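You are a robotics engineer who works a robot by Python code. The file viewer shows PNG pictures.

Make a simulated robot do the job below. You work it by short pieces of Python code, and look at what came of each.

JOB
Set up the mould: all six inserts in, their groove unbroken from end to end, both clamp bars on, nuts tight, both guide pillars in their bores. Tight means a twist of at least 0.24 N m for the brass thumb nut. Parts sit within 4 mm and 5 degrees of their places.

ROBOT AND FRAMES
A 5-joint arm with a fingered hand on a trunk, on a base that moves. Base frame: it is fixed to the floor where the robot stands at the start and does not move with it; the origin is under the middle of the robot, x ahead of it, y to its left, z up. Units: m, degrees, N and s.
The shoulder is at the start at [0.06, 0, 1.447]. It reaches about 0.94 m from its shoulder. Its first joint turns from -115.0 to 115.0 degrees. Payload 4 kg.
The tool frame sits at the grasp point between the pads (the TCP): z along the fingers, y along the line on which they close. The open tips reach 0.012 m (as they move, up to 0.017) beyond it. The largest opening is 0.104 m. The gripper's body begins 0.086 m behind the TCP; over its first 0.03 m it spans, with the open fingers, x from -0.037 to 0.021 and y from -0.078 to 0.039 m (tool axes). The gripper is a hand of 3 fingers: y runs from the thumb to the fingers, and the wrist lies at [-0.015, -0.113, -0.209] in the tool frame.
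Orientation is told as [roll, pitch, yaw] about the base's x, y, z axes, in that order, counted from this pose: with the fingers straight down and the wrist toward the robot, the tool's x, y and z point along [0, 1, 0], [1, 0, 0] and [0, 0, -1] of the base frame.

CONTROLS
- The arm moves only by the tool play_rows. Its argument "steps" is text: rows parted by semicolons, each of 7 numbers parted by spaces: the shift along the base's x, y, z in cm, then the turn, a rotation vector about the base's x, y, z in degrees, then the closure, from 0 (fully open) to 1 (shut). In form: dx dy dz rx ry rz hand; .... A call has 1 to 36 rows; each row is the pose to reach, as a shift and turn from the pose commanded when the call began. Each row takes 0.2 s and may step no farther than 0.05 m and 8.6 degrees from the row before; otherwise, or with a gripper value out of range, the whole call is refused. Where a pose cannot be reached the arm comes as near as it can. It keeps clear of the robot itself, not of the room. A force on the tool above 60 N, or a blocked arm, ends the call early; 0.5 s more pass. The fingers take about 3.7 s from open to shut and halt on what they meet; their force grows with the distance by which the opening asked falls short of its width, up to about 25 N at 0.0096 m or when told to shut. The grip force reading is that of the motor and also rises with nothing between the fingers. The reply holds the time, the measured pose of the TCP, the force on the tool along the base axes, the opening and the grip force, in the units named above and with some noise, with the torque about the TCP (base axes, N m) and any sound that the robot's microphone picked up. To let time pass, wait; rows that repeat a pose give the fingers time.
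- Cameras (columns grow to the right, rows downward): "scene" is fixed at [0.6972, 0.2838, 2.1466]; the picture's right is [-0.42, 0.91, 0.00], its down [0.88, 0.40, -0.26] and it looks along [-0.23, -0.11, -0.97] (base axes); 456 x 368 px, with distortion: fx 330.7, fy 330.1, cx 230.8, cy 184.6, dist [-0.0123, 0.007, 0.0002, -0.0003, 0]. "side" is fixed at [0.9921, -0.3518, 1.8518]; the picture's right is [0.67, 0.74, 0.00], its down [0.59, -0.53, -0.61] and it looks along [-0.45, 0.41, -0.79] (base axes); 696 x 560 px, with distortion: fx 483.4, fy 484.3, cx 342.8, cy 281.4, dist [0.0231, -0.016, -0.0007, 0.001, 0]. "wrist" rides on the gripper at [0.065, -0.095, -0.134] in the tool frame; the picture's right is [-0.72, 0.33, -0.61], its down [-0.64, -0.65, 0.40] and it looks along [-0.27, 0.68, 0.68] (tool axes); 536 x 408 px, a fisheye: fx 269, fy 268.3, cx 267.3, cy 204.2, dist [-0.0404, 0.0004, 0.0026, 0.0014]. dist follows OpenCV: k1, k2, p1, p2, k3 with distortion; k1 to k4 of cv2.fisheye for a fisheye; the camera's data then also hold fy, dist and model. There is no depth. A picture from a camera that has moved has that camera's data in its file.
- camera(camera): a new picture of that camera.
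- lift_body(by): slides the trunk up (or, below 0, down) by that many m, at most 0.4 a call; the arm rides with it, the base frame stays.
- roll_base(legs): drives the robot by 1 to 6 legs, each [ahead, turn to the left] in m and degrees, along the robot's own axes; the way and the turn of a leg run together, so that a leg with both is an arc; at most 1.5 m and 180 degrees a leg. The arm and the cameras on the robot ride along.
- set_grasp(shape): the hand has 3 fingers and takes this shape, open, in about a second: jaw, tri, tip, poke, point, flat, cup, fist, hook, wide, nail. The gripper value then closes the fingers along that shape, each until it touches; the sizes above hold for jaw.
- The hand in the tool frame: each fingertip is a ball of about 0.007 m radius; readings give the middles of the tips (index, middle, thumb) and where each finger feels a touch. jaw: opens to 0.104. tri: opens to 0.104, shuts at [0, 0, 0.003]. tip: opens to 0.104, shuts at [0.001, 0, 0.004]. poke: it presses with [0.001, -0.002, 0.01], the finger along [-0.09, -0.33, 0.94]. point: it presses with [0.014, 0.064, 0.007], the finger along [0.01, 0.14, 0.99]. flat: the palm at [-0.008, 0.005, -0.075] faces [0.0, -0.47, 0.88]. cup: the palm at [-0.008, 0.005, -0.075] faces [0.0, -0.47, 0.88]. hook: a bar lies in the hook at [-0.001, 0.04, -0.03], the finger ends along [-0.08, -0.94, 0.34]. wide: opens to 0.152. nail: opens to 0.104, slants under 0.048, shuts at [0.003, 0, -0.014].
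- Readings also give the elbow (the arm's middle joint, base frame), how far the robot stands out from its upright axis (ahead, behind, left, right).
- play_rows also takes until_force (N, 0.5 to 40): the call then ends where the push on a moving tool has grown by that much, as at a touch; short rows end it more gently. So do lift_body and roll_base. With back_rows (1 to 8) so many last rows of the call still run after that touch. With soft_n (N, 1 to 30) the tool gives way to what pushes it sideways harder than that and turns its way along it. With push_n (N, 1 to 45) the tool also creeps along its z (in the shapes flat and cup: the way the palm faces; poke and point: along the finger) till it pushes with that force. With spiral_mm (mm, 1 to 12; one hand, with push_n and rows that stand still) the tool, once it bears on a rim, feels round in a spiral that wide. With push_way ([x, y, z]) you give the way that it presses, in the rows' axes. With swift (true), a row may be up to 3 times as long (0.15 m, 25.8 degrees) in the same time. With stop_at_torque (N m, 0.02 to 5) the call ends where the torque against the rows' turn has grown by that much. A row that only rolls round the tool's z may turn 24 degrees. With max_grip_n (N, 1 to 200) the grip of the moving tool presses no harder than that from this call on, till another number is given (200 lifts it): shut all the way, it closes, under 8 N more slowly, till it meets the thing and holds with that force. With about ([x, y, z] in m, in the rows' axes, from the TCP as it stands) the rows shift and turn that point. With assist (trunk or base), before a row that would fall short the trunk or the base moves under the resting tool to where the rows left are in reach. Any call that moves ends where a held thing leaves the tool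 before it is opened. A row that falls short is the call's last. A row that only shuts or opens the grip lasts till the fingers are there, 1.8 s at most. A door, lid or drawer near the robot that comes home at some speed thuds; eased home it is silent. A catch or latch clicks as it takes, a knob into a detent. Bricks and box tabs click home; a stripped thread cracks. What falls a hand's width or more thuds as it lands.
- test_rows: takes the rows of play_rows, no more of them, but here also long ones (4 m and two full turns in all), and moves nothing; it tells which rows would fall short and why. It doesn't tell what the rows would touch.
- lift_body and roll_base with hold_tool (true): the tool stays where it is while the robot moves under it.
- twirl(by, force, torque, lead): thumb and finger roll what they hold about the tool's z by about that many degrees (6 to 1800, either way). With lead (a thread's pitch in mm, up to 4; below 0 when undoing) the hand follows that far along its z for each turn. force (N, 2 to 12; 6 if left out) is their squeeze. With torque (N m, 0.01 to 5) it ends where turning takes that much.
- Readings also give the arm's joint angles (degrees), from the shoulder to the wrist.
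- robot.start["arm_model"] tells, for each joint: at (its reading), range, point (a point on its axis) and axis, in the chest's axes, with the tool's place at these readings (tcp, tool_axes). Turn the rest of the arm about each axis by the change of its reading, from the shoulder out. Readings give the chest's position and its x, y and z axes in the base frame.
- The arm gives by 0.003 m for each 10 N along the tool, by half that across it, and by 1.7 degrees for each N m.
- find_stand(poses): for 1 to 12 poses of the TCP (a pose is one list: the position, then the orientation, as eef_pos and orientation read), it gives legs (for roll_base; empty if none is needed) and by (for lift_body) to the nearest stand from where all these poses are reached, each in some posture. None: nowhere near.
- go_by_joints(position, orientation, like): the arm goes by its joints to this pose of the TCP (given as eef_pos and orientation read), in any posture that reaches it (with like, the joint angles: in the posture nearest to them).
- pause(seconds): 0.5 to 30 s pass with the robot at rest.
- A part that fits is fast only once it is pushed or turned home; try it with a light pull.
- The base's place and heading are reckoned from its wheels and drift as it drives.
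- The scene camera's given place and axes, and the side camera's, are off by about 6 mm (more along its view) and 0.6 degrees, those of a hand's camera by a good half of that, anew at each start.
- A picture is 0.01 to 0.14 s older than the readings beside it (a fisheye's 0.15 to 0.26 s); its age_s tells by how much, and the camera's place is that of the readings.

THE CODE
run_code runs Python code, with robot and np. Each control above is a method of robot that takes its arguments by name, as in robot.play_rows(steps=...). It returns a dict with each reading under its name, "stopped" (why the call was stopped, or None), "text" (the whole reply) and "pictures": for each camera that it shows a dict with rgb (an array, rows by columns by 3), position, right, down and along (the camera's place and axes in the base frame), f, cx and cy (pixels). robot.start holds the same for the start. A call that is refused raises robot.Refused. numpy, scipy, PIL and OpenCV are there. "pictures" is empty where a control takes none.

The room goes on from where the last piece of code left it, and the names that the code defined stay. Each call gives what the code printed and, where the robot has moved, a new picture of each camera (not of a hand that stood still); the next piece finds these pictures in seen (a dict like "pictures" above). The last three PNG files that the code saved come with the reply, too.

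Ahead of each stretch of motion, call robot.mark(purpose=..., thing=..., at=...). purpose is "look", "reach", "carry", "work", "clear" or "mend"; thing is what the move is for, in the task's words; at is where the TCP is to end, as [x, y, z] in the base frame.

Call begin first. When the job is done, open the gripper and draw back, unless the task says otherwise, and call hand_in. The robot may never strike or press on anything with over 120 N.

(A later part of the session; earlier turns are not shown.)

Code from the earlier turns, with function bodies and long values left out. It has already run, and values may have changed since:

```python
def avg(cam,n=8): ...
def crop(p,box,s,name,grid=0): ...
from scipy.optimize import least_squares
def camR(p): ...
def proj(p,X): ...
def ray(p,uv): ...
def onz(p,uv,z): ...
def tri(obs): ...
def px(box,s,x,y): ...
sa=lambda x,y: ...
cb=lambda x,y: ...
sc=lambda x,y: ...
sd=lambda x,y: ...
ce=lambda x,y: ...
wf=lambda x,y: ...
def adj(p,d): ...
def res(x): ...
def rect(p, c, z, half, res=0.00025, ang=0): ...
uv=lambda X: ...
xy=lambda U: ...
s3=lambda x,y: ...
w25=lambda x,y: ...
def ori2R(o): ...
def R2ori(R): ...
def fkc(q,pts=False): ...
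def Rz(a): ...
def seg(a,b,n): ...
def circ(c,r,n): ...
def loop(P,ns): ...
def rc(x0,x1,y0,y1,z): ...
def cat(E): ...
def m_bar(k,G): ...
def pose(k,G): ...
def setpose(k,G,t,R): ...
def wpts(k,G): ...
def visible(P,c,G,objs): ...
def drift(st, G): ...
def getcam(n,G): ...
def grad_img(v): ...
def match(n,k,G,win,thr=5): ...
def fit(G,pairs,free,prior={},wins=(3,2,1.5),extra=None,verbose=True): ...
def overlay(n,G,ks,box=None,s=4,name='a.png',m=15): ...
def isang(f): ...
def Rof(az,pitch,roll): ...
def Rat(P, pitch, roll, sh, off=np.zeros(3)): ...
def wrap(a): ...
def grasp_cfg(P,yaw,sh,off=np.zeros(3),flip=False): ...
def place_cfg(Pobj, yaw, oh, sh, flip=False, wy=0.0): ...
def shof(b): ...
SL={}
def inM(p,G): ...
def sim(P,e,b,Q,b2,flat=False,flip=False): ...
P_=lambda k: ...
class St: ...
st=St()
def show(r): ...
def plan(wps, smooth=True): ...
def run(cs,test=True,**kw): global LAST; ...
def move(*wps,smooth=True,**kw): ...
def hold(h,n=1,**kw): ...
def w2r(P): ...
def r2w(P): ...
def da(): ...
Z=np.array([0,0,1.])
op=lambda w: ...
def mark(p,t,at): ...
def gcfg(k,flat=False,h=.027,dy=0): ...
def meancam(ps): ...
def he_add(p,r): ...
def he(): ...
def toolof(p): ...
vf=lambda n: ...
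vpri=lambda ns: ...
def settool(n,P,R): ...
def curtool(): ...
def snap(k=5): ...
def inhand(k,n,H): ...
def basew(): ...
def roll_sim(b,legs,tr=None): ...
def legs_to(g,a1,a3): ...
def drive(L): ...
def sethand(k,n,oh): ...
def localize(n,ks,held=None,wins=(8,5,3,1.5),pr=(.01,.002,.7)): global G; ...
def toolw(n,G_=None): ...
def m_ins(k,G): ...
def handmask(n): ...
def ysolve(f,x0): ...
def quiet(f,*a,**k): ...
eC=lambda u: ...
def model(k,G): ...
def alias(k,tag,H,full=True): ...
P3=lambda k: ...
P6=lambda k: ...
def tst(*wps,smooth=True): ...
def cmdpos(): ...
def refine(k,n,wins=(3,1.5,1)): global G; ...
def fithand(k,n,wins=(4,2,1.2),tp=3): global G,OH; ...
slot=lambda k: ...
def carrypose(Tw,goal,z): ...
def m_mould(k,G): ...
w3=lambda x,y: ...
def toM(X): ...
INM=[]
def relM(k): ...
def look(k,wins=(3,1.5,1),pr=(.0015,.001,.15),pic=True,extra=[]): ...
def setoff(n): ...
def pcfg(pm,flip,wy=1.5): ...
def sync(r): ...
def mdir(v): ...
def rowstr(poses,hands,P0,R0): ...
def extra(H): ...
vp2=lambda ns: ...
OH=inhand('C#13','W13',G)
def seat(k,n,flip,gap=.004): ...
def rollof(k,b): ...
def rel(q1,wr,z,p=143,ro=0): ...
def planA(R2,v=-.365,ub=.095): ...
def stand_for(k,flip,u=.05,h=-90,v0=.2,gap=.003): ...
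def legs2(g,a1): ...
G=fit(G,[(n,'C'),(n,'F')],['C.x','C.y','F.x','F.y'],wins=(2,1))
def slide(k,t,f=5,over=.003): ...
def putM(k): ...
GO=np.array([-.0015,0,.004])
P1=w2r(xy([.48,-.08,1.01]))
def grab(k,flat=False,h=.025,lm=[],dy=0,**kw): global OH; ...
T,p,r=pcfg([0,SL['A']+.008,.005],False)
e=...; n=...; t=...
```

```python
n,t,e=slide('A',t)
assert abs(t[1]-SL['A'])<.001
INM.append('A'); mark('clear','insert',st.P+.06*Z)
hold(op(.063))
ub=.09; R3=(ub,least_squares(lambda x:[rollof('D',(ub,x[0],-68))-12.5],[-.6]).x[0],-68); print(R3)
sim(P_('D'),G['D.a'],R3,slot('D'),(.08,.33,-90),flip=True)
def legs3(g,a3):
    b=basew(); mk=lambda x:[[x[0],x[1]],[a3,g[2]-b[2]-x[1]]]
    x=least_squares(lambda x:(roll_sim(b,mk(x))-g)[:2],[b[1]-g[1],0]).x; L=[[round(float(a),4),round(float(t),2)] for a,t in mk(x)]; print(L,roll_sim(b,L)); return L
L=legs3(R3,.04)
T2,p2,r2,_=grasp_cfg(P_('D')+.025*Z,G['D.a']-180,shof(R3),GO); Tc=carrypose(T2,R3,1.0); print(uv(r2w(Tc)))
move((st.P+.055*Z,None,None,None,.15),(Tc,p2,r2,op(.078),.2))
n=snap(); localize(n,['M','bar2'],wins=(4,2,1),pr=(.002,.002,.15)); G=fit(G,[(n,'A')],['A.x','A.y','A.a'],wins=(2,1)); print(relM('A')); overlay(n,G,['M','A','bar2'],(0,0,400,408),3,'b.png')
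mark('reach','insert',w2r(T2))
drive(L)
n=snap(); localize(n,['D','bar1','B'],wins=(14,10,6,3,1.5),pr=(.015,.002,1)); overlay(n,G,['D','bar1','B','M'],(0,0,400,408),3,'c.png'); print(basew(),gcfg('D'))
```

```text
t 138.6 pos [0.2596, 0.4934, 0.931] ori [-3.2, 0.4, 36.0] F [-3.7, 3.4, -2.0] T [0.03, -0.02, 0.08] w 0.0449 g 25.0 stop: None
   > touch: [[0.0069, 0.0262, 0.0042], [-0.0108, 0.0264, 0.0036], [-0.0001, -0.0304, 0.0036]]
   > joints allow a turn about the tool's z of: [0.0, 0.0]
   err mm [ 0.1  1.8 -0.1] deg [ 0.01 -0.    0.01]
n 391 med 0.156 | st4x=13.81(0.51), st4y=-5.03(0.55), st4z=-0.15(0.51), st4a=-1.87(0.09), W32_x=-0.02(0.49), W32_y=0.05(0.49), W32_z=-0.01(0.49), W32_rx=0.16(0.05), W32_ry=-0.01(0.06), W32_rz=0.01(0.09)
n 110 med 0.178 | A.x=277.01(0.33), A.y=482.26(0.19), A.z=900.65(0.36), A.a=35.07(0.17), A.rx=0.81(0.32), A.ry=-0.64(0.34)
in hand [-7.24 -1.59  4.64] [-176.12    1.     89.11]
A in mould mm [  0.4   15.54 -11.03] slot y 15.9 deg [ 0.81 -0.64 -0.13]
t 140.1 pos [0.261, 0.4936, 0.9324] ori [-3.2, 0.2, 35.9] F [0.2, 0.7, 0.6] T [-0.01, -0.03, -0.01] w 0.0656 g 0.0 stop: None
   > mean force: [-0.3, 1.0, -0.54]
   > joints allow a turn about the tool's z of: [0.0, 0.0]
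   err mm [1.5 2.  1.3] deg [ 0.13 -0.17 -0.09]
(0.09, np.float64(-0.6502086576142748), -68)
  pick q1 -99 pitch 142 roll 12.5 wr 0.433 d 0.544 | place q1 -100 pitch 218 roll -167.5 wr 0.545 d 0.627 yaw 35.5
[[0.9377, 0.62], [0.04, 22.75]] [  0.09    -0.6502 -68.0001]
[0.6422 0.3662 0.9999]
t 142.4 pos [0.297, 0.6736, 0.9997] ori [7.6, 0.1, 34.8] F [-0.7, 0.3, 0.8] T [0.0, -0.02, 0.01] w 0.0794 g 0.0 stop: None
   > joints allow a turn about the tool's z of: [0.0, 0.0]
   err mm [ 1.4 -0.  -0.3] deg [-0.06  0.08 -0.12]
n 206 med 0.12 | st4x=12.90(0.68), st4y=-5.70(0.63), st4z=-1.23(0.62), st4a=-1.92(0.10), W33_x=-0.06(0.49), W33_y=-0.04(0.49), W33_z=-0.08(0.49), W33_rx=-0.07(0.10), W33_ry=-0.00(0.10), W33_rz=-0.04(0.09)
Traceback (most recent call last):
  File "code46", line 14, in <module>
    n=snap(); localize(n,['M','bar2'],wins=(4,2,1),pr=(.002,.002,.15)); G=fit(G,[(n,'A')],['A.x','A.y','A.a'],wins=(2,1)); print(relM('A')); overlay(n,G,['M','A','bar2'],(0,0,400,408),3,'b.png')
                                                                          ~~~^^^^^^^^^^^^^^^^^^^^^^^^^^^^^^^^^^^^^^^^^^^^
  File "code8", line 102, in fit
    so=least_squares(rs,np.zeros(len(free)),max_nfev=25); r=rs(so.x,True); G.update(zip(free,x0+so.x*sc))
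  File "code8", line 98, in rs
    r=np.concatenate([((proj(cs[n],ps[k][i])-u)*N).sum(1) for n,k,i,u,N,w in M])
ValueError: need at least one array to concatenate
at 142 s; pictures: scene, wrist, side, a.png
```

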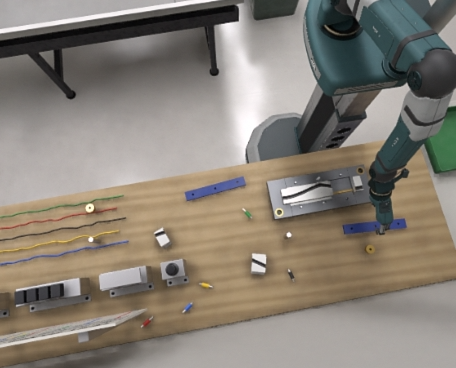

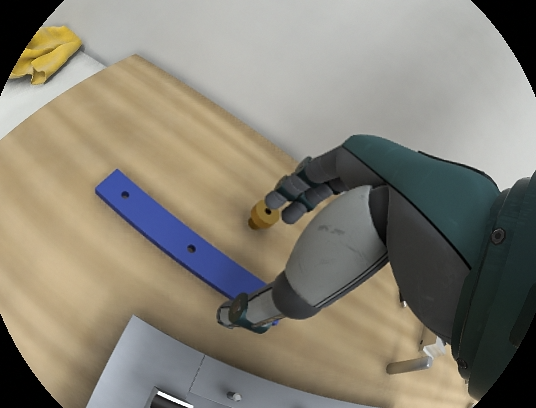

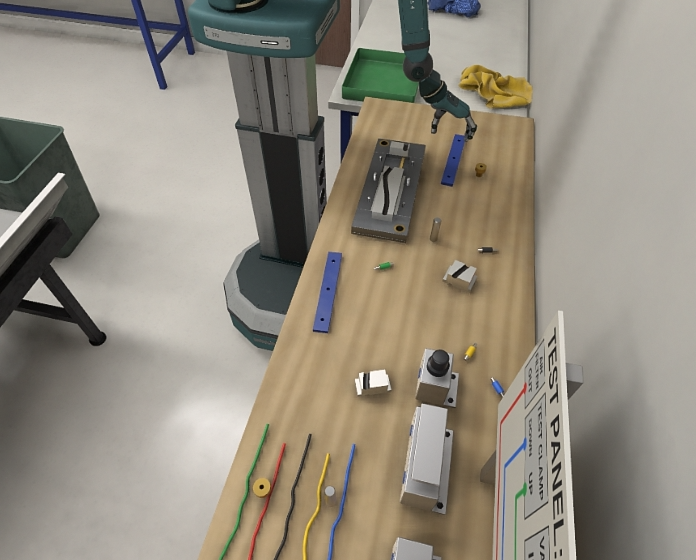

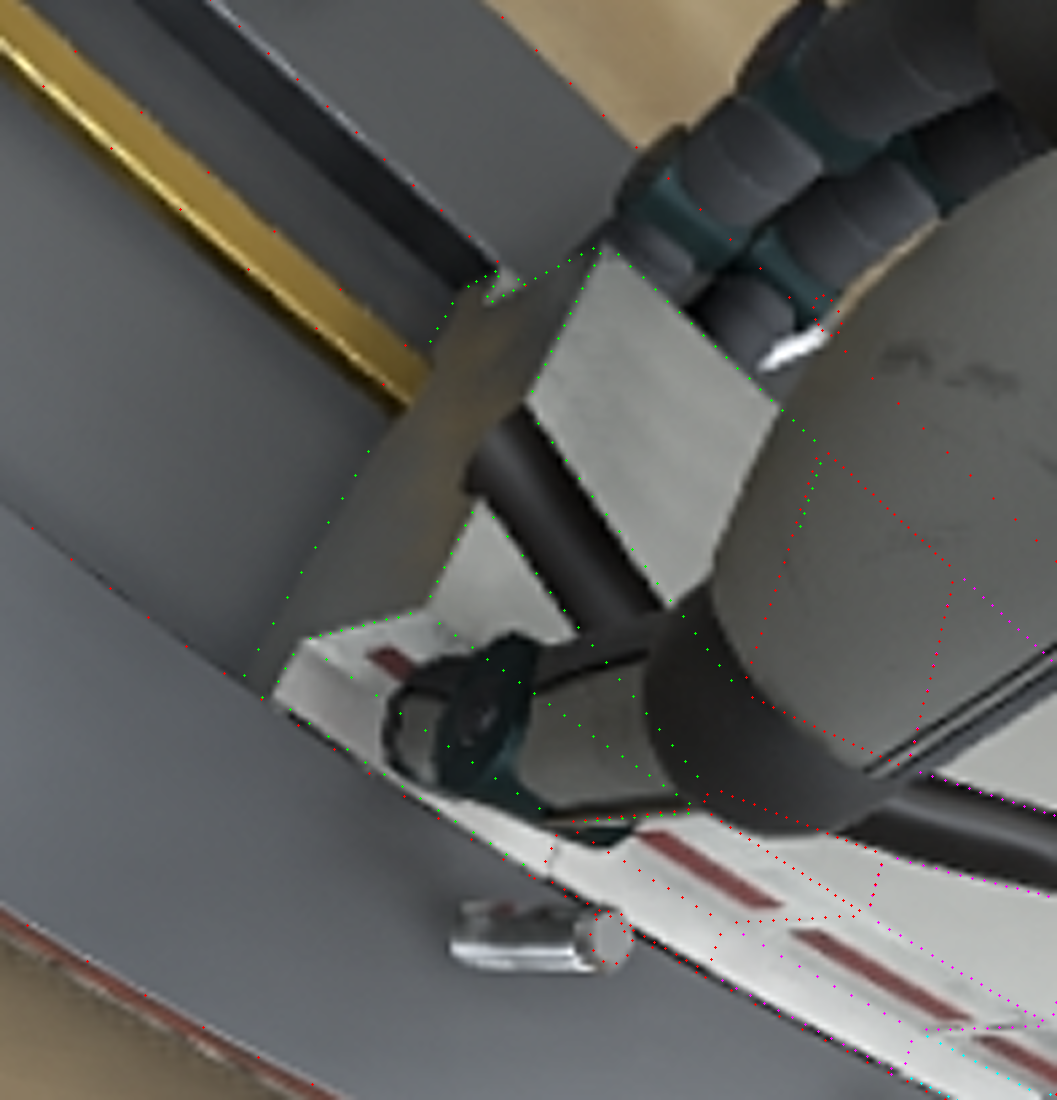

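```python
Sc,Cc=getcam('S',G),getcam('C',G)
print('filter knob',uv(tri([(Sc,(440,357.5)),(Cc,(171.5,269.5)),(getcam('W21',G),w3(1060,235))])[0]))
print('clamp plate corner',uv(tri([(Sc,px((230,240),4,767,657)),(Cc,ce(412,585))])[0]))
print('chart corner',uv(tri([(Sc,(561,312)),(getcam('W0',G),w25(823,100))])[0]),uv(tri([(Cc,(145,310)),(getcam('W0',G),w25(823,100))])[0]))
```

```text
filter knob [ 0.697  -0.3653  1.0056]
clamp plate corner [ 0.6718 -0.4719  1.0072]
chart corner [ 0.8205 -0.3774  1.1002] [ 0.8085 -0.4581  1.0315]
at 142 s; pictures: none, as the robot has not moved
```

```python
putM('A'); mark('reach','insert',w2r(T2))
move((st.P+.06*Z,None,None,None,.15))
L=legs3(R3,.04); drive(L)
n=snap(); localize(n,['D','bar1','B'],wins=(14,10,6,3,1.5),pr=(.015,.002,1)); overlay(n,G,['D','bar1','B','M'],(0,0,400,408),3,'c.png'); print(basew(),gcfg('D'))
```

```text
t 143.8 pos [0.2972, 0.6741, 1.0601] ori [7.6, 0.0, 34.8] F [-0.6, 0.4, 0.5] T [0.01, 0.02, 0.03] w 0.0794 g 0.1 stop: None
   > joints allow a turn about the tool's z of: [0.0, 0.0]
   err mm [1.6 0.5 0.1] deg [ 0.    0.   -0.12]
[[0.938, 0.83], [0.04, 22.58]] [  0.09    -0.6502 -68.0073]
t 149.8 pos [0.6762, 0.0475, 1.0599] ori [7.6, 0.0, 58.6] F [0.0, -1.1, -0.5] T [-0.02, -0.01, 0.01] w 0.0794 g 0.0 stop: None
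base [  0.0833  -0.6125 -67.5173] [-99.2, 57.4, 0.0, 107.5, 0.0, -22.6, 12.5]
n 510 med 0.134 | st5x=20.03(1.26), st5y=-1.40(0.85), st5z=-0.39(0.57), st5a=-2.42(0.12), W34_x=0.01(0.50), W34_y=0.00(0.50), W34_z=-0.02(0.49), W34_rx=-0.04(0.06), W34_ry=0.00(0.10), W34_rz=-0.01(0.12)
[  0.0844  -0.6093 -68.0221] (array([0.6972, 0.0197, 0.9139]), np.float64(142.72668393191387), np.float64(8.053636316294472))
at 150 s; pictures: scene, wrist, side, c.png
```

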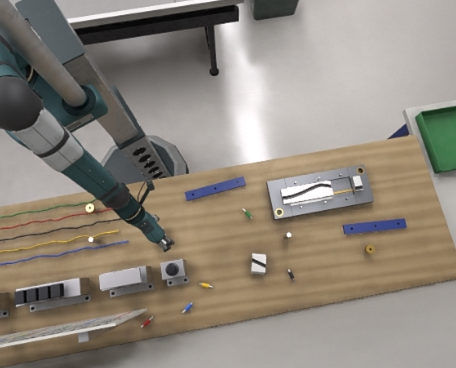

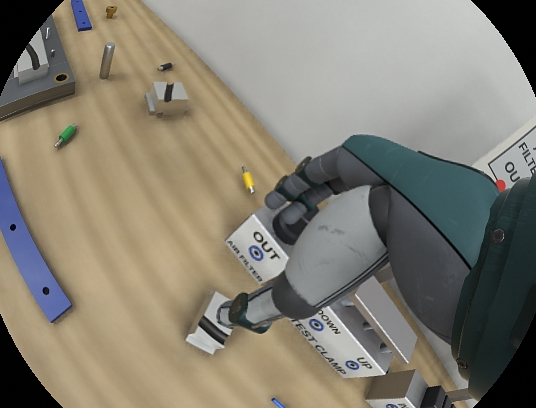

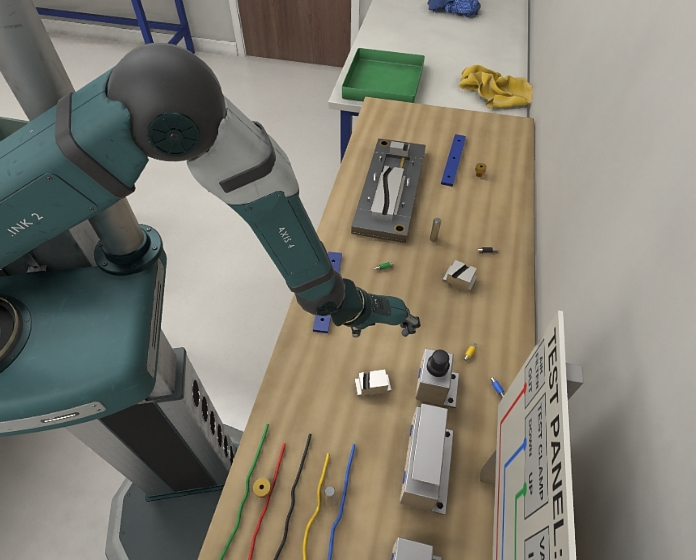

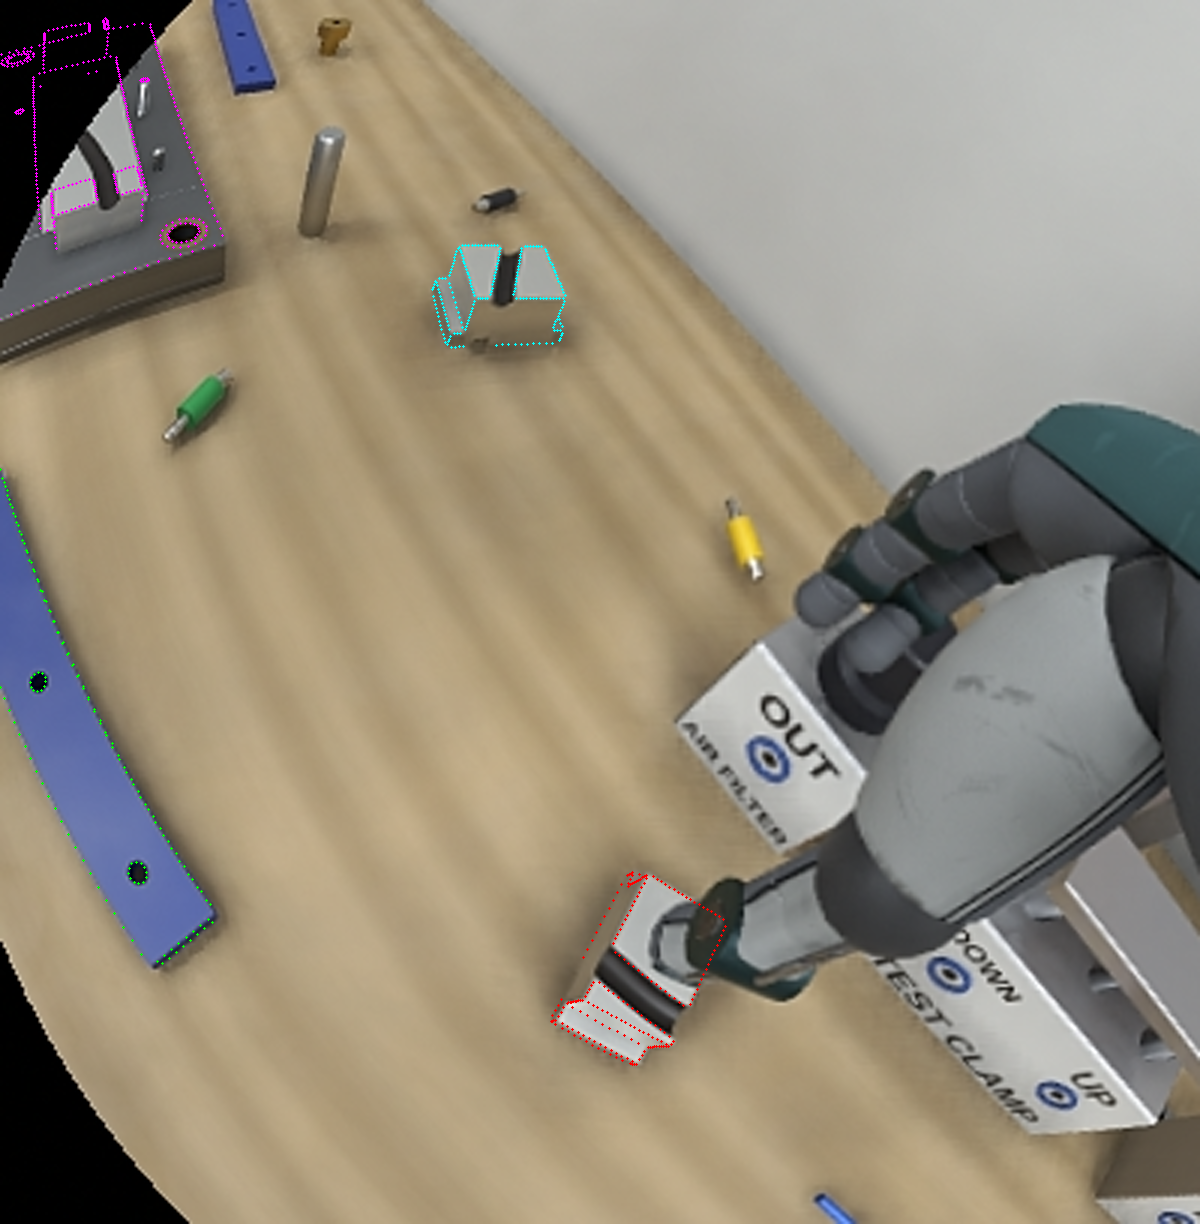

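```python
ff=uv(onz(getcam(n,G),[w3(678,720),w3(780,852)],G['zt'])); print('filter front',ff); assert ff[:,0].min()>.65
drive([[.04,0]])
n=snap(); localize(n,['D','bar1','B'],wins=(6,3,1.5),pr=(.005,.002,.3)); refine('D',n); GO=np.array([-.002,0,.004]); T,p,r=gcfg('D',h=.026); print(basew(),T,p,r)
assert r>10.5
def grab(k,flat=False,h=.025,lm=[],dy=0,via=None,**kw):
    global OH
    T,p,r=gcfg(k,flat,h,dy); move(*([(T+via*Z,p,r,None,.15)] if via else []),(T,p,r,None,.08)); hold(1,1,**kw)
    n=snap(); 
    if lm: localize(n,lm,wins=(3,1.5),pr=(.0015,.001,.1))
    OH=inhand(k,n,G); fithand(k,n); return n
n=grab('D',h=.026,lm=['bar1','B'],via=.05); overlay(n,G,['D'],'D',name='a.png')
L3=stand_for('D',True,.08,gap=-.002); print(L3,rollof('B',L3)); L=legs2(L3,-.03)
```

```text
filter front [[ 0.6699 -0.3287  0.8824]
 [ 0.6684 -0.4065  0.8824]]
t 151.1 pos [0.7146, 0.0254, 1.0596] ori [7.7, 0.0, 58.4] F [0.2, 0.1, 0.0] T [0.02, 0.04, 0.05] w 0.0794 g 0.0 stop: None
base [  0.1005  -0.651  -68.2221] [-99.2, 57.4, 0.0, 107.5, 0.0, -22.6, 12.5]
n 495 med 0.14 | st6x=23.17(1.20), st6y=0.09(0.84), st6z=-1.10(0.59), st6a=-2.65(0.11), W35_x=0.03(0.50), W35_y=0.01(0.50), W35_z=-0.07(0.49), W35_rx=-0.07(0.06), W35_ry=0.03(0.10), W35_rz=-0.06(0.11)
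n 197 med 0.11 | D.x=698.65(0.09), D.y=0.96(0.08), D.a=236.84(0.20)
[  0.1006  -0.6499 -68.4499] [0.6955 0.0199 0.9137] 142.28300243329738 12.995570701906303
t 153.3 pos [0.6968, 0.0189, 0.9138] ori [8.0, 0.3, 59.2] F [0.0, -0.3, 0.3] T [-0.02, 0.01, -0.01] w 0.0794 g 0.0 stop: None
   > joints allow a turn about the tool's z of: [0.0, 0.0]
   err mm [ 1.3 -1.   0.1] deg [-0.21  0.23 -0.29]
t 155.4 pos [0.6968, 0.0182, 0.9145] ori [8.0, 0.3, 59.2] F [0.5, 1.0, 0.2] T [0.01, 0.01, -0.02] w 0.0468 g 24.7 stop: None
   > mean force: [0.01, 0.21, 0.25]
   > touch: [[0.007, 0.0278, 0.004], [-0.011, 0.0273, 0.0039], [-0.0001, -0.0286, 0.0037]]
   > joints allow a turn about the tool's z of: [0.0, 0.0]
   err mm [ 1.3 -1.7  0.8] deg [-0.21  0.23 -0.29]
n 211 med 0.139 | st6x=24.30(0.80), st6y=-0.87(0.63), st6z=-0.39(0.69), st6a=-2.67(0.07), W36_x=0.13(0.48), W36_y=-0.11(0.48), W36_z=-0.10(0.47), W36_rx=-0.05(0.09), W36_ry=-0.03(0.11), W36_rz=-0.07(0.08)
n 135 med 0.222 | D.x=698.00(0.28), D.y=0.63(0.24), D.z=882.56(0.39), D.a=-124.30(0.24), D.rx=0.04(0.39), D.ry=0.07(0.33)
in hand [1.02 0.31 5.24] [-172.06   -0.37  -89.13]
(0.08, np.float64(0.3226655923807369), -90) -14.830077955234856
[[-0.03, -20.63], [-0.9447, 0.0]] [  0.08     0.3227 -89.1017]
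at 155 s; pictures: scene, wrist, side, a.png
```

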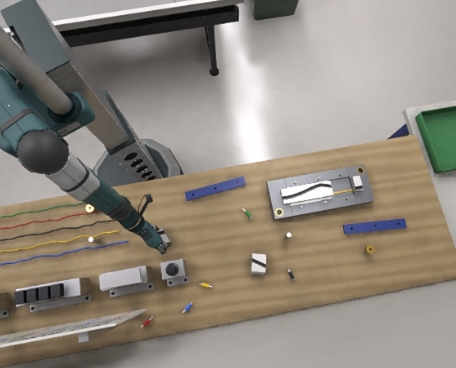

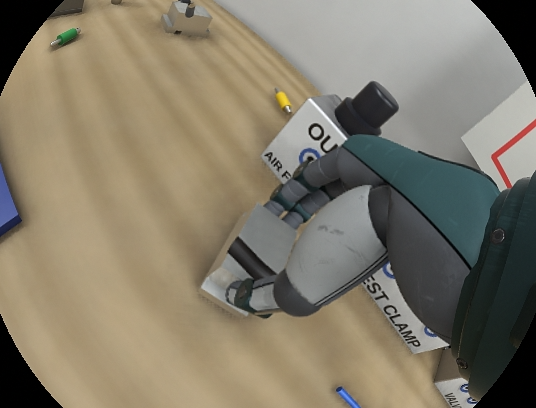

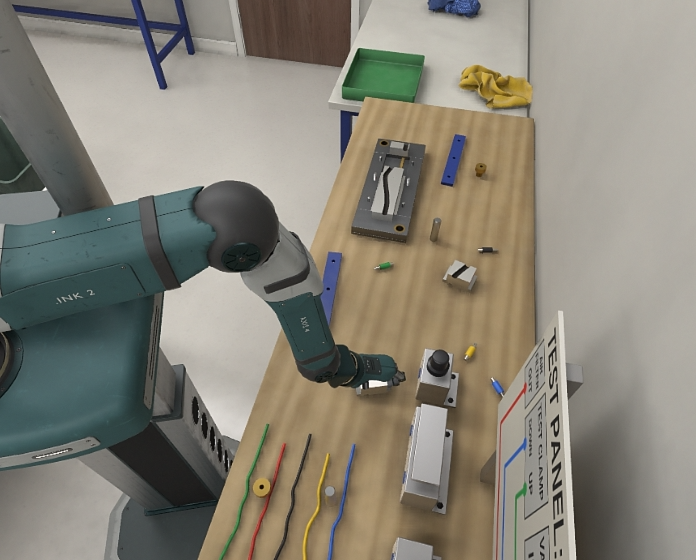

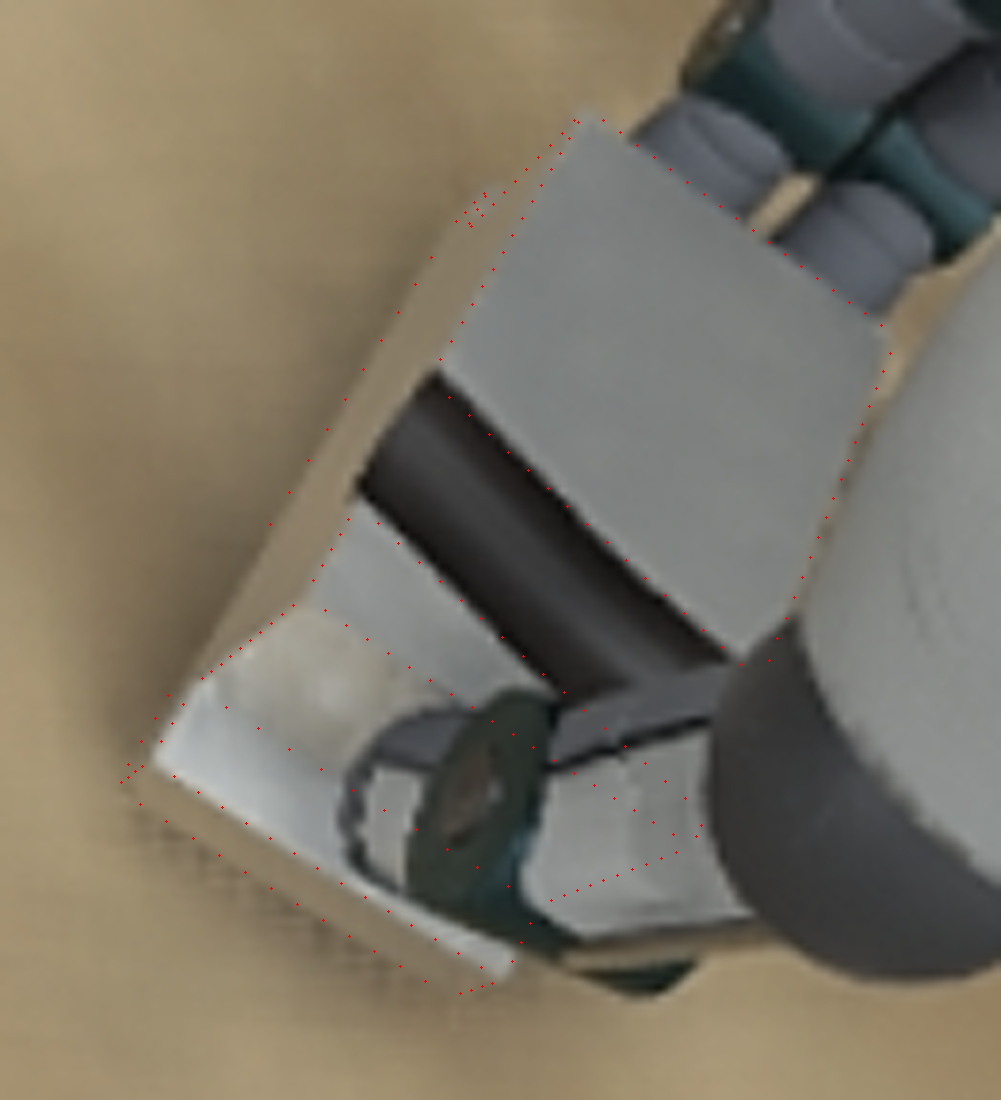

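```python
SL['D']=G['pl']-G['wD']/2
L3=stand_for('D',True,.098,gap=-.002); print(L3); L=legs2(L3,-.02)
T2,p2,r2,eu=place_cfg(inM([0,SL['D']-.03,0],G),0,OH,shof(L3)); Tc=carrypose(T2,L3,1.01); print(uv(r2w(Tc)))
mark('carry','insert',w2r(slot('D'))+.03*Z)
move((st.P+.045*Z,None,None,None,.12),(Tc,None,None,None,.18))
drive(L)
n=snap(); localize(n,['M','bar2'],'D',wins=(14,10,6,3,1.5),pr=(.015,.002,1)); fithand('D',n); overlay(n,G,['M','D','bar2','A'],(0,0,400,408),3,'a.png'); print(basew())
st.off=np.zeros(3); T,p,r=pcfg([0,SL['D']-.003,.04],True,wy=0); sim(P_('B'),G['B.a'],basew(),slot('B'),(.05,.44,-65),flip=True)
```

```text
(0.098, np.float64(0.3280451768742048), -90)
[[-0.02, -21.59], [-0.9597, 0.0]] [  0.0979   0.3281 -90.0617]
[ 0.49   -0.5337  1.0096]
t 157.5 pos [0.711, -0.137, 1.0111] ori [7.9, 0.0, 49.7] F [-0.8, 0.8, -1.2] T [-0.03, 0.01, 0.0] w 0.0462 g 24.8 stop: None
   > touch: [[0.0068, 0.0273, 0.0043], [-0.0111, 0.0278, 0.0045], [-0.001, -0.0276, 0.0037]]
   > joints allow a turn about the tool's z of: [0.0, 0.0]
   err mm [-0.9 -0.7  1.1] deg [-0.   -0.01  0.01]
t 163.7 pos [0.2175, 0.5407, 1.0097] ori [7.8, 0.1, 27.9] F [-0.3, -0.1, -2.1] T [0.0, 0.0, 0.02] w 0.0451 g 24.9 stop: None
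   > touch: [[0.0064, 0.0283, 0.0048], [-0.0109, 0.0278, 0.0044], [-0.0009, -0.0278, 0.0023]]
base [  0.1103   0.339  -90.0717] [-90.7, 62.4, 0.0, 129.0, 0.0, -49.1, 12.9]
n 564 med 0.128 | st7x=20.80(0.58), st7y=-3.70(0.63), st7z=-0.45(0.54), st7a=-3.45(0.12), W37_x=-0.00(0.50), W37_y=-0.00(0.50), W37_z=-0.03(0.49), W37_rx=0.07(0.03), W37_ry=0.02(0.06), W37_rz=-0.01(0.12)
n 149 med 0.146 | D.x=242.32(0.22), D.y=542.18(0.13), D.z=977.97(0.31), D.a=-155.57(0.14), D.rx=0.80(0.25), D.ry=0.13(0.23)
in hand [ 0.6  -0.06  5.6 ] [-171.32   -0.19  -90.07]
[  0.1077   0.3444 -90.8516]
plan tilt/yaw [-0.    0.   -2.09] pitch 217.7 roll -165.7
  pick q1 -61 pitch 142 roll -17.8 wr 0.597 d 0.680 | place q1 -52 pitch 218 roll 162.2 wr 0.556 d 0.636 yaw 35.8
at 164 s; pictures: scene, wrist, side, a.png
```

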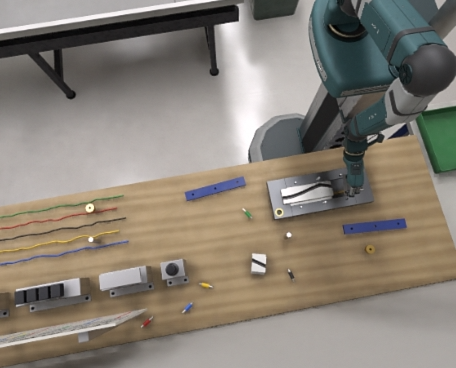

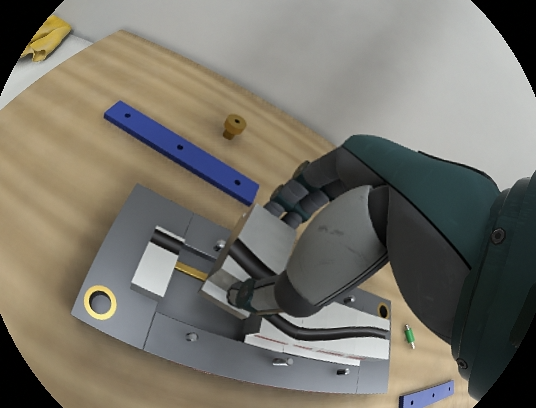

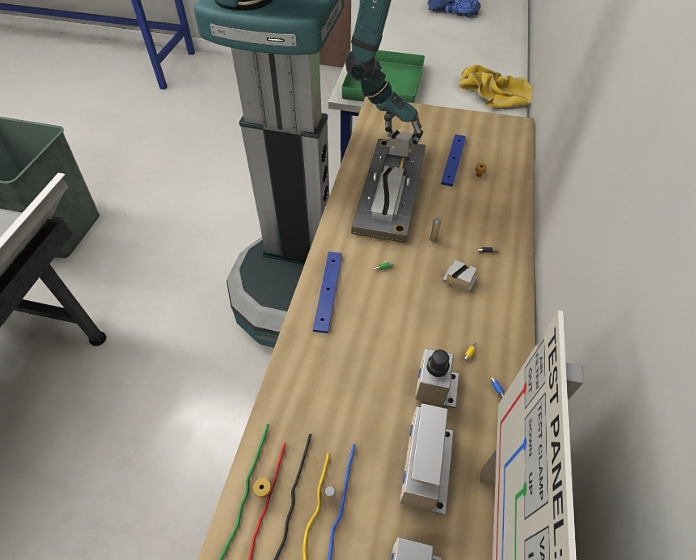

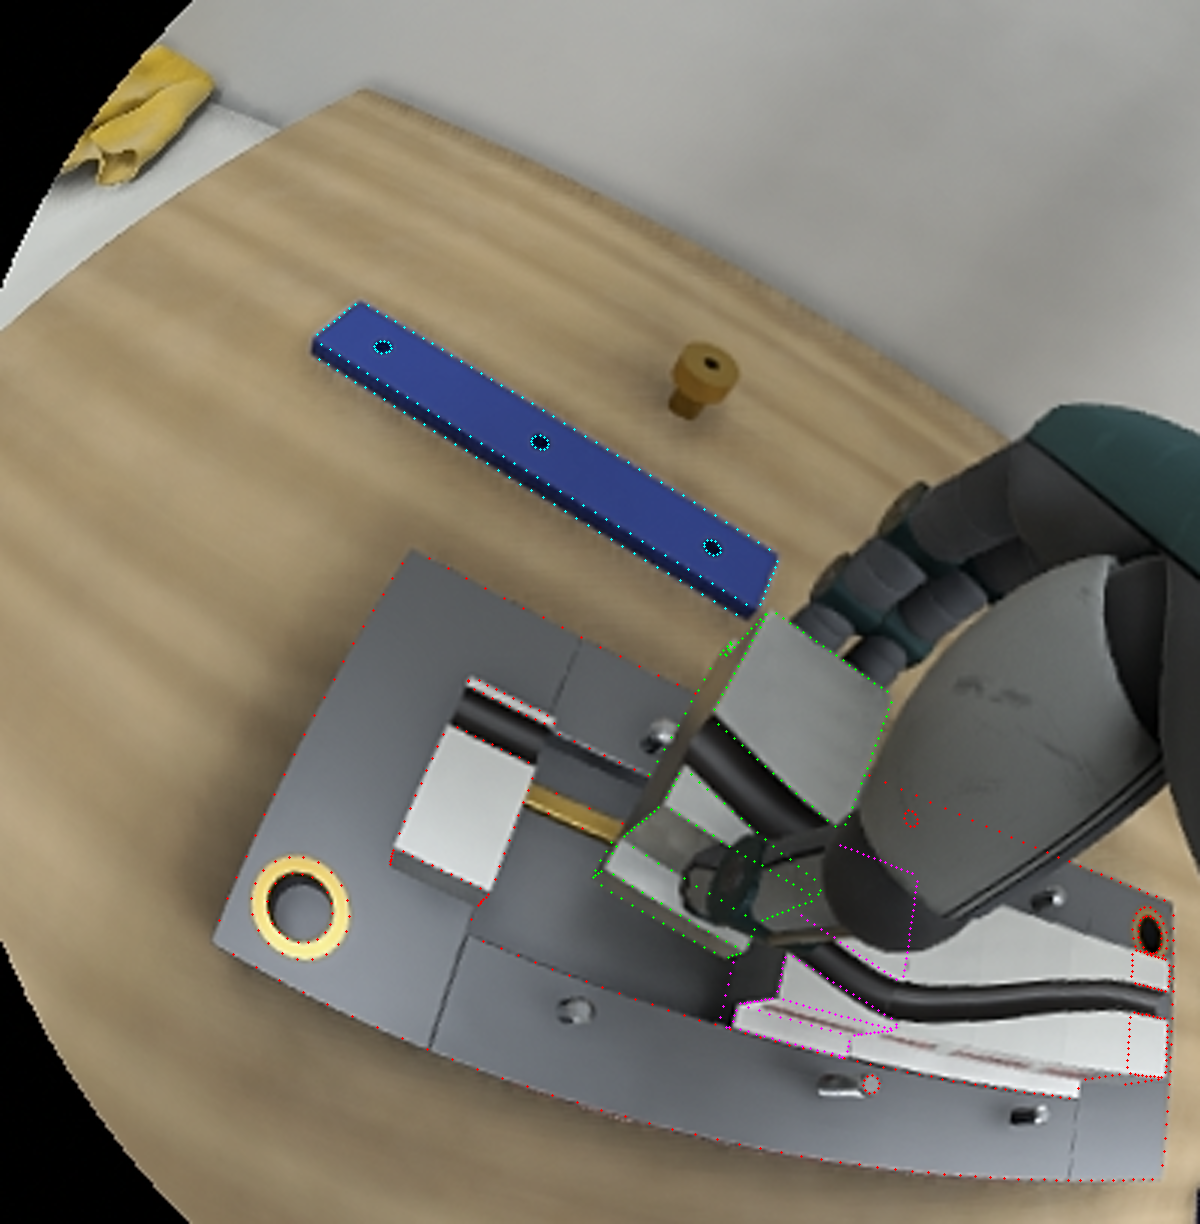

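```python
T,p,r=pcfg([0,SL['D']-.008,.005],True)
P1=w2r(xy([.505,.225,1.005]))
wp=((P1,(st.pitch+p)/2,(st.roll+r)/2,None,.2),(w2r(xy([.505,.25,1.0])),.25*st.pitch+.75*p,.25*st.roll+.75*r,None,.2),(T+.042*Z,p,r,None,.2),(T+.025*Z,None,None,None,.07),(T,None,None,None,.07))
print(tst(*wp)); move(*wp)
n,t,e=look('D',wins=(8,5,3,1.5,1),pr=(.005,.002,.3))
if abs(t[0])<.003 and abs(e[2])<2: n,t,e=seat('D',n,True,-.004)
```

```text
plan tilt/yaw [ 1.85  0.29 -0.76] pitch 217.6 roll -168.8
every row is in reach /33
t 170.8 pos [0.2038, 0.5518, 0.947] ori [7.0, 0.0, -142.3] F [0.0, 0.4, -2.7] T [-0.01, -0.02, -0.03] w 0.0451 g 25.5 stop: None
   > touch: [[0.0063, 0.0279, 0.0043], [-0.012, 0.0259, 0.0036], [0.0003, -0.0279, 0.0024]]
   > joints allow a turn about the tool's z of: [0.0, 0.0]
   err mm [ 1.5  2.2 -1.6] deg [-0.08 -0.18 -0.15]
n 234 med 0.203 | st7x=19.75(0.60), st7y=-2.85(0.55), st7z=-0.31(0.52), st7a=-3.48(0.12), W38_x=-0.01(0.50), W38_y=0.01(0.50), W38_z=-0.02(0.49), W38_rx=-0.11(0.06), W38_ry=-0.02(0.09), W38_rz=-0.01(0.11)
n 148 med 0.158 | D.x=228.40(0.21), D.y=552.30(0.11), D.z=916.05(0.31), D.a=33.90(0.14), D.rx=1.79(0.24), D.ry=0.36(0.27)
in hand [ 0.78 -0.33  5.57] [-171.19   -0.31  -89.65]
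D in mould mm [  1.06 100.78   4.37] slot y 107.6 deg [ 1.79  0.36 -1.3 ]
off [-0.8 -0.8  0.8]
plan tilt/yaw [ 1.99  0.33 -0.82] pitch 217.6 roll -168.8
t 173.1 pos [0.1999, 0.5527, 0.932] ori [7.0, 0.1, -141.9] F [0.7, 0.7, -0.9] T [0.06, -0.09, 0.02] w 0.0451 g 25.0 stop: stopped in row 8: the force on the tool changed by as much as was asked; the commanded pose now lies on the row's line, as far along as the tool got
   > touch: [[0.0057, 0.0268, 0.004], [-0.0109, 0.0271, 0.0044], [-0.0012, -0.0283, 0.003]]
   > joints allow a turn about the tool's z of: [0.0, 0.0]
   > stopped in row 8: the force on the tool changed by as much as was asked; the commanded pose now lies on the row's line, as far along as the tool got
n 211 med 0.183 | st7x=20.26(0.56), st7y=-2.08(0.53), st7z=-0.32(0.53), st7a=-3.37(0.10), W39_x=0.03(0.49), W39_y=0.05(0.49), W39_z=-0.01(0.49), W39_rx=-0.07(0.06), W39_ry=0.07(0.08), W39_rz=0.07(0.09)
n 128 med 0.183 | D.x=225.62(0.31), D.y=553.93(0.17), D.z=900.73(0.38), D.a=35.71(0.14), D.rx=0.48(0.24), D.ry=0.26(0.33)
in hand [ 0.71 -0.46  5.38] [-172.5    -0.16  -90.97]
D in mould mm [ -0.28 103.73 -10.95] slot y 107.6 deg [0.48 0.26 0.51]
at 173 s; pictures: scene, wrist, side, a.png
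```

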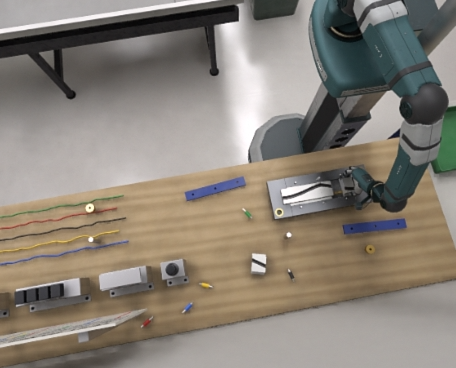

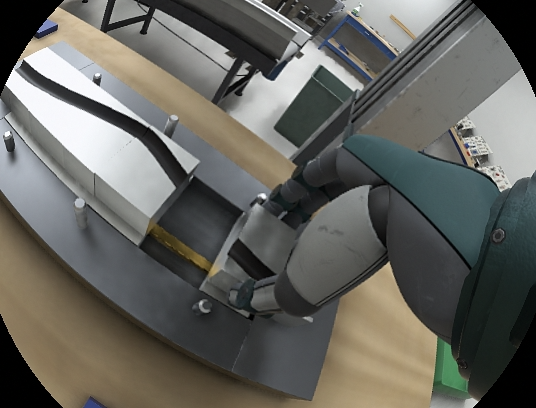

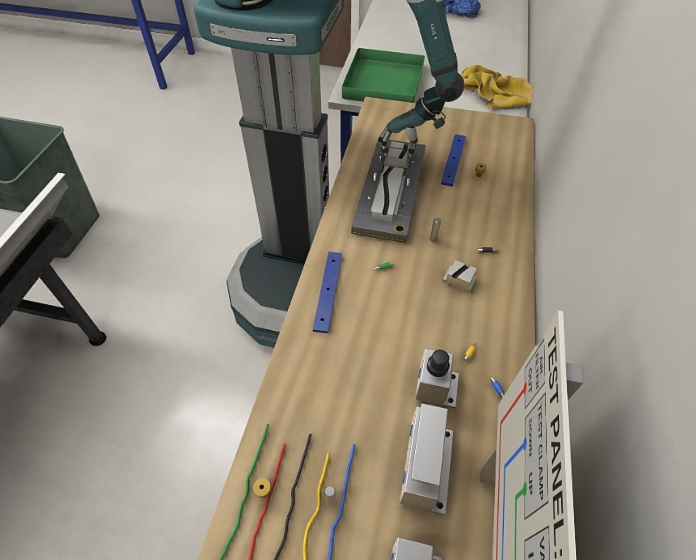

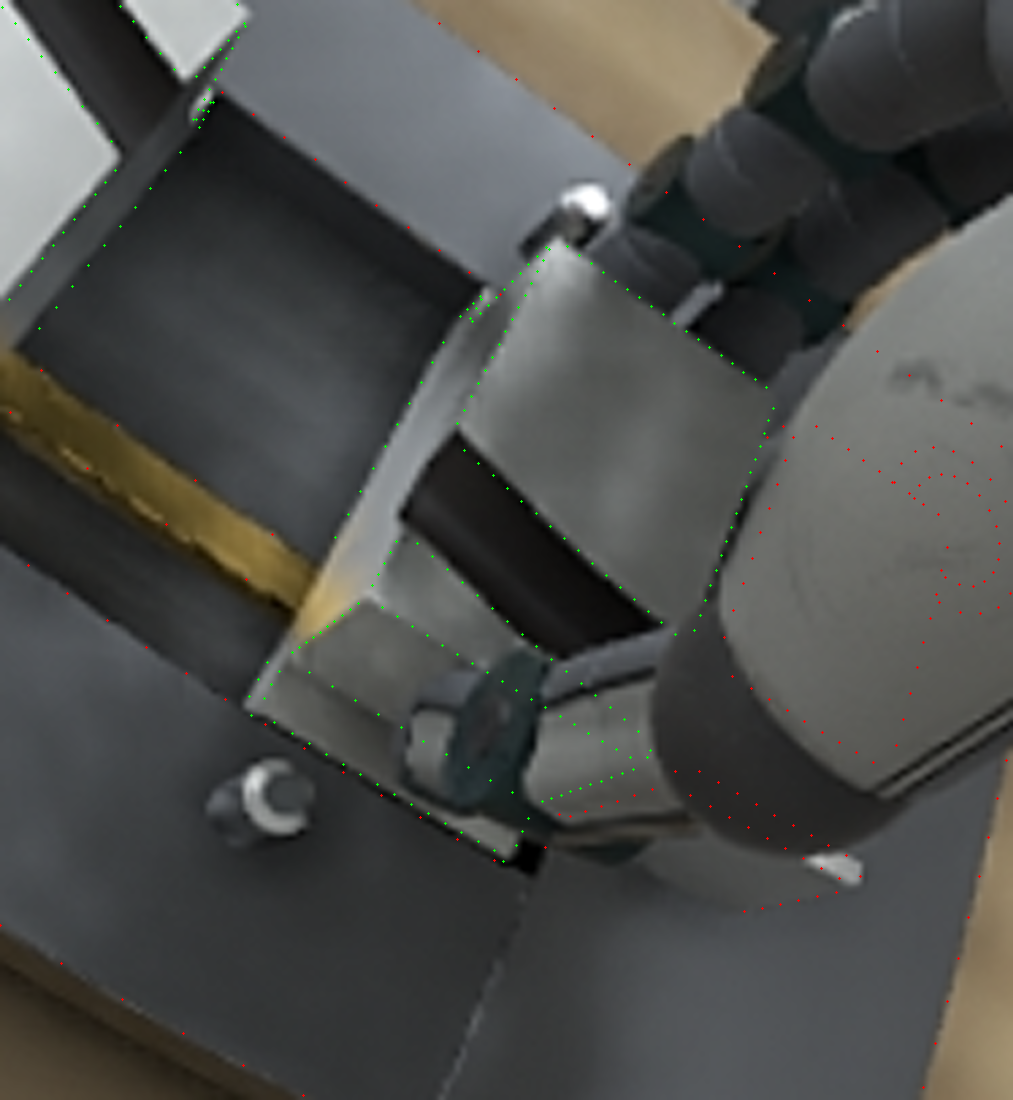

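```python
n,t,e=slide('D',t,f=6,over=-.0035)
assert abs(t[1]-SL['D'])<.001
INM.append('D'); mark('clear','insert',st.P+.06*Z)
hold(op(.063))
n=snap(); localize(n,['M'],wins=(3,1.5,1),pr=(.002,.002,.15))
for k in 'AD':
    putM(k); G=fit(G,[(n,k)],[k+'.x',k+'.y',k+'.a'],wins=(2,1)); print(k,relM(k)[0]*1e3,relM(k)[1],SL[k])
overlay(n,G,['M','A','D'],(80,130,330,370),4.5,'a.png')
```

```text
t 175.0 pos [0.1959, 0.5578, 0.9323] ori [7.1, 0.1, -140.8] F [8.2, -6.2, -1.7] T [-0.02, -0.04, 0.15] w 0.0451 g 25.2 stop: stopped in row 6: the force on the tool changed by as much as was asked; the commanded pose now lies on the row's line, as far along as the tool got
   > touch: [[0.0079, 0.0268, 0.0044], [-0.011, 0.0267, 0.0041], [0.0021, -0.0289, 0.0024]]
   > joints allow a turn about the tool's z of: [0.0, 0.0]
   > stopped in row 6: the force on the tool changed by as much as was asked; the commanded pose now lies on the row's line, as far along as the tool got
n 211 med 0.234 | st7x=20.19(0.57), st7y=-2.67(0.53), st7z=-0.32(0.52), st7a=-3.32(0.10), W40_x=-0.00(0.49), W40_y=-0.04(0.49), W40_z=-0.02(0.49), W40_rx=-0.00(0.06), W40_ry=0.08(0.08), W40_rz=0.03(0.10)
n 131 med 0.171 | D.x=223.32(0.28), D.y=557.24(0.17), D.z=900.69(0.36), D.a=35.40(0.15), D.rx=0.18(0.26), D.ry=0.07(0.31)
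in hand [ 2.98 -0.37  5.78] [-172.8    -0.15  -89.56]
D in mould mm [ -0.25 107.75 -10.99] slot y 107.6 deg [0.18 0.07 0.19]
t 176.6 pos [0.1947, 0.5583, 0.9312] ori [7.2, 0.1, -140.8] F [-0.5, 0.3, 0.1] T [0.0, 0.0, 0.01] w 0.0635 g 0.1 stop: None
   > mean force: [3.54, -3.13, -0.07]
   > joints allow a turn about the tool's z of: [0.0, 0.0]
   err mm [-0.8  1.3 -1. ] deg [-0.12 -0.13  0.11]
n 210 med 0.222 | st7x=19.98(0.57), st7y=-1.65(0.53), st7z=0.07(0.52), st7a=-3.30(0.10), W41_x=-0.01(0.49), W41_y=0.06(0.49), W41_z=0.00(0.49), W41_rx=-0.04(0.06), W41_ry=0.08(0.08), W41_rz=0.01(0.10)
n 165 med 0.198 | A.x=276.60(0.06), A.y=481.57(0.07), A.a=34.81(0.13)
A [ -0.3341  15.2098 -11.    ] [ 0.      0.     -0.3999] 0.015910280820019378
n 122 med 0.236 | D.x=223.46(0.09), D.y=557.15(0.07), D.a=35.48(0.14)
D [ -0.1803 107.5968 -11.    ] [0.     0.     0.2762] 0.10755896818515391
at 177 s; pictures: scene, wrist, side, a.png
```

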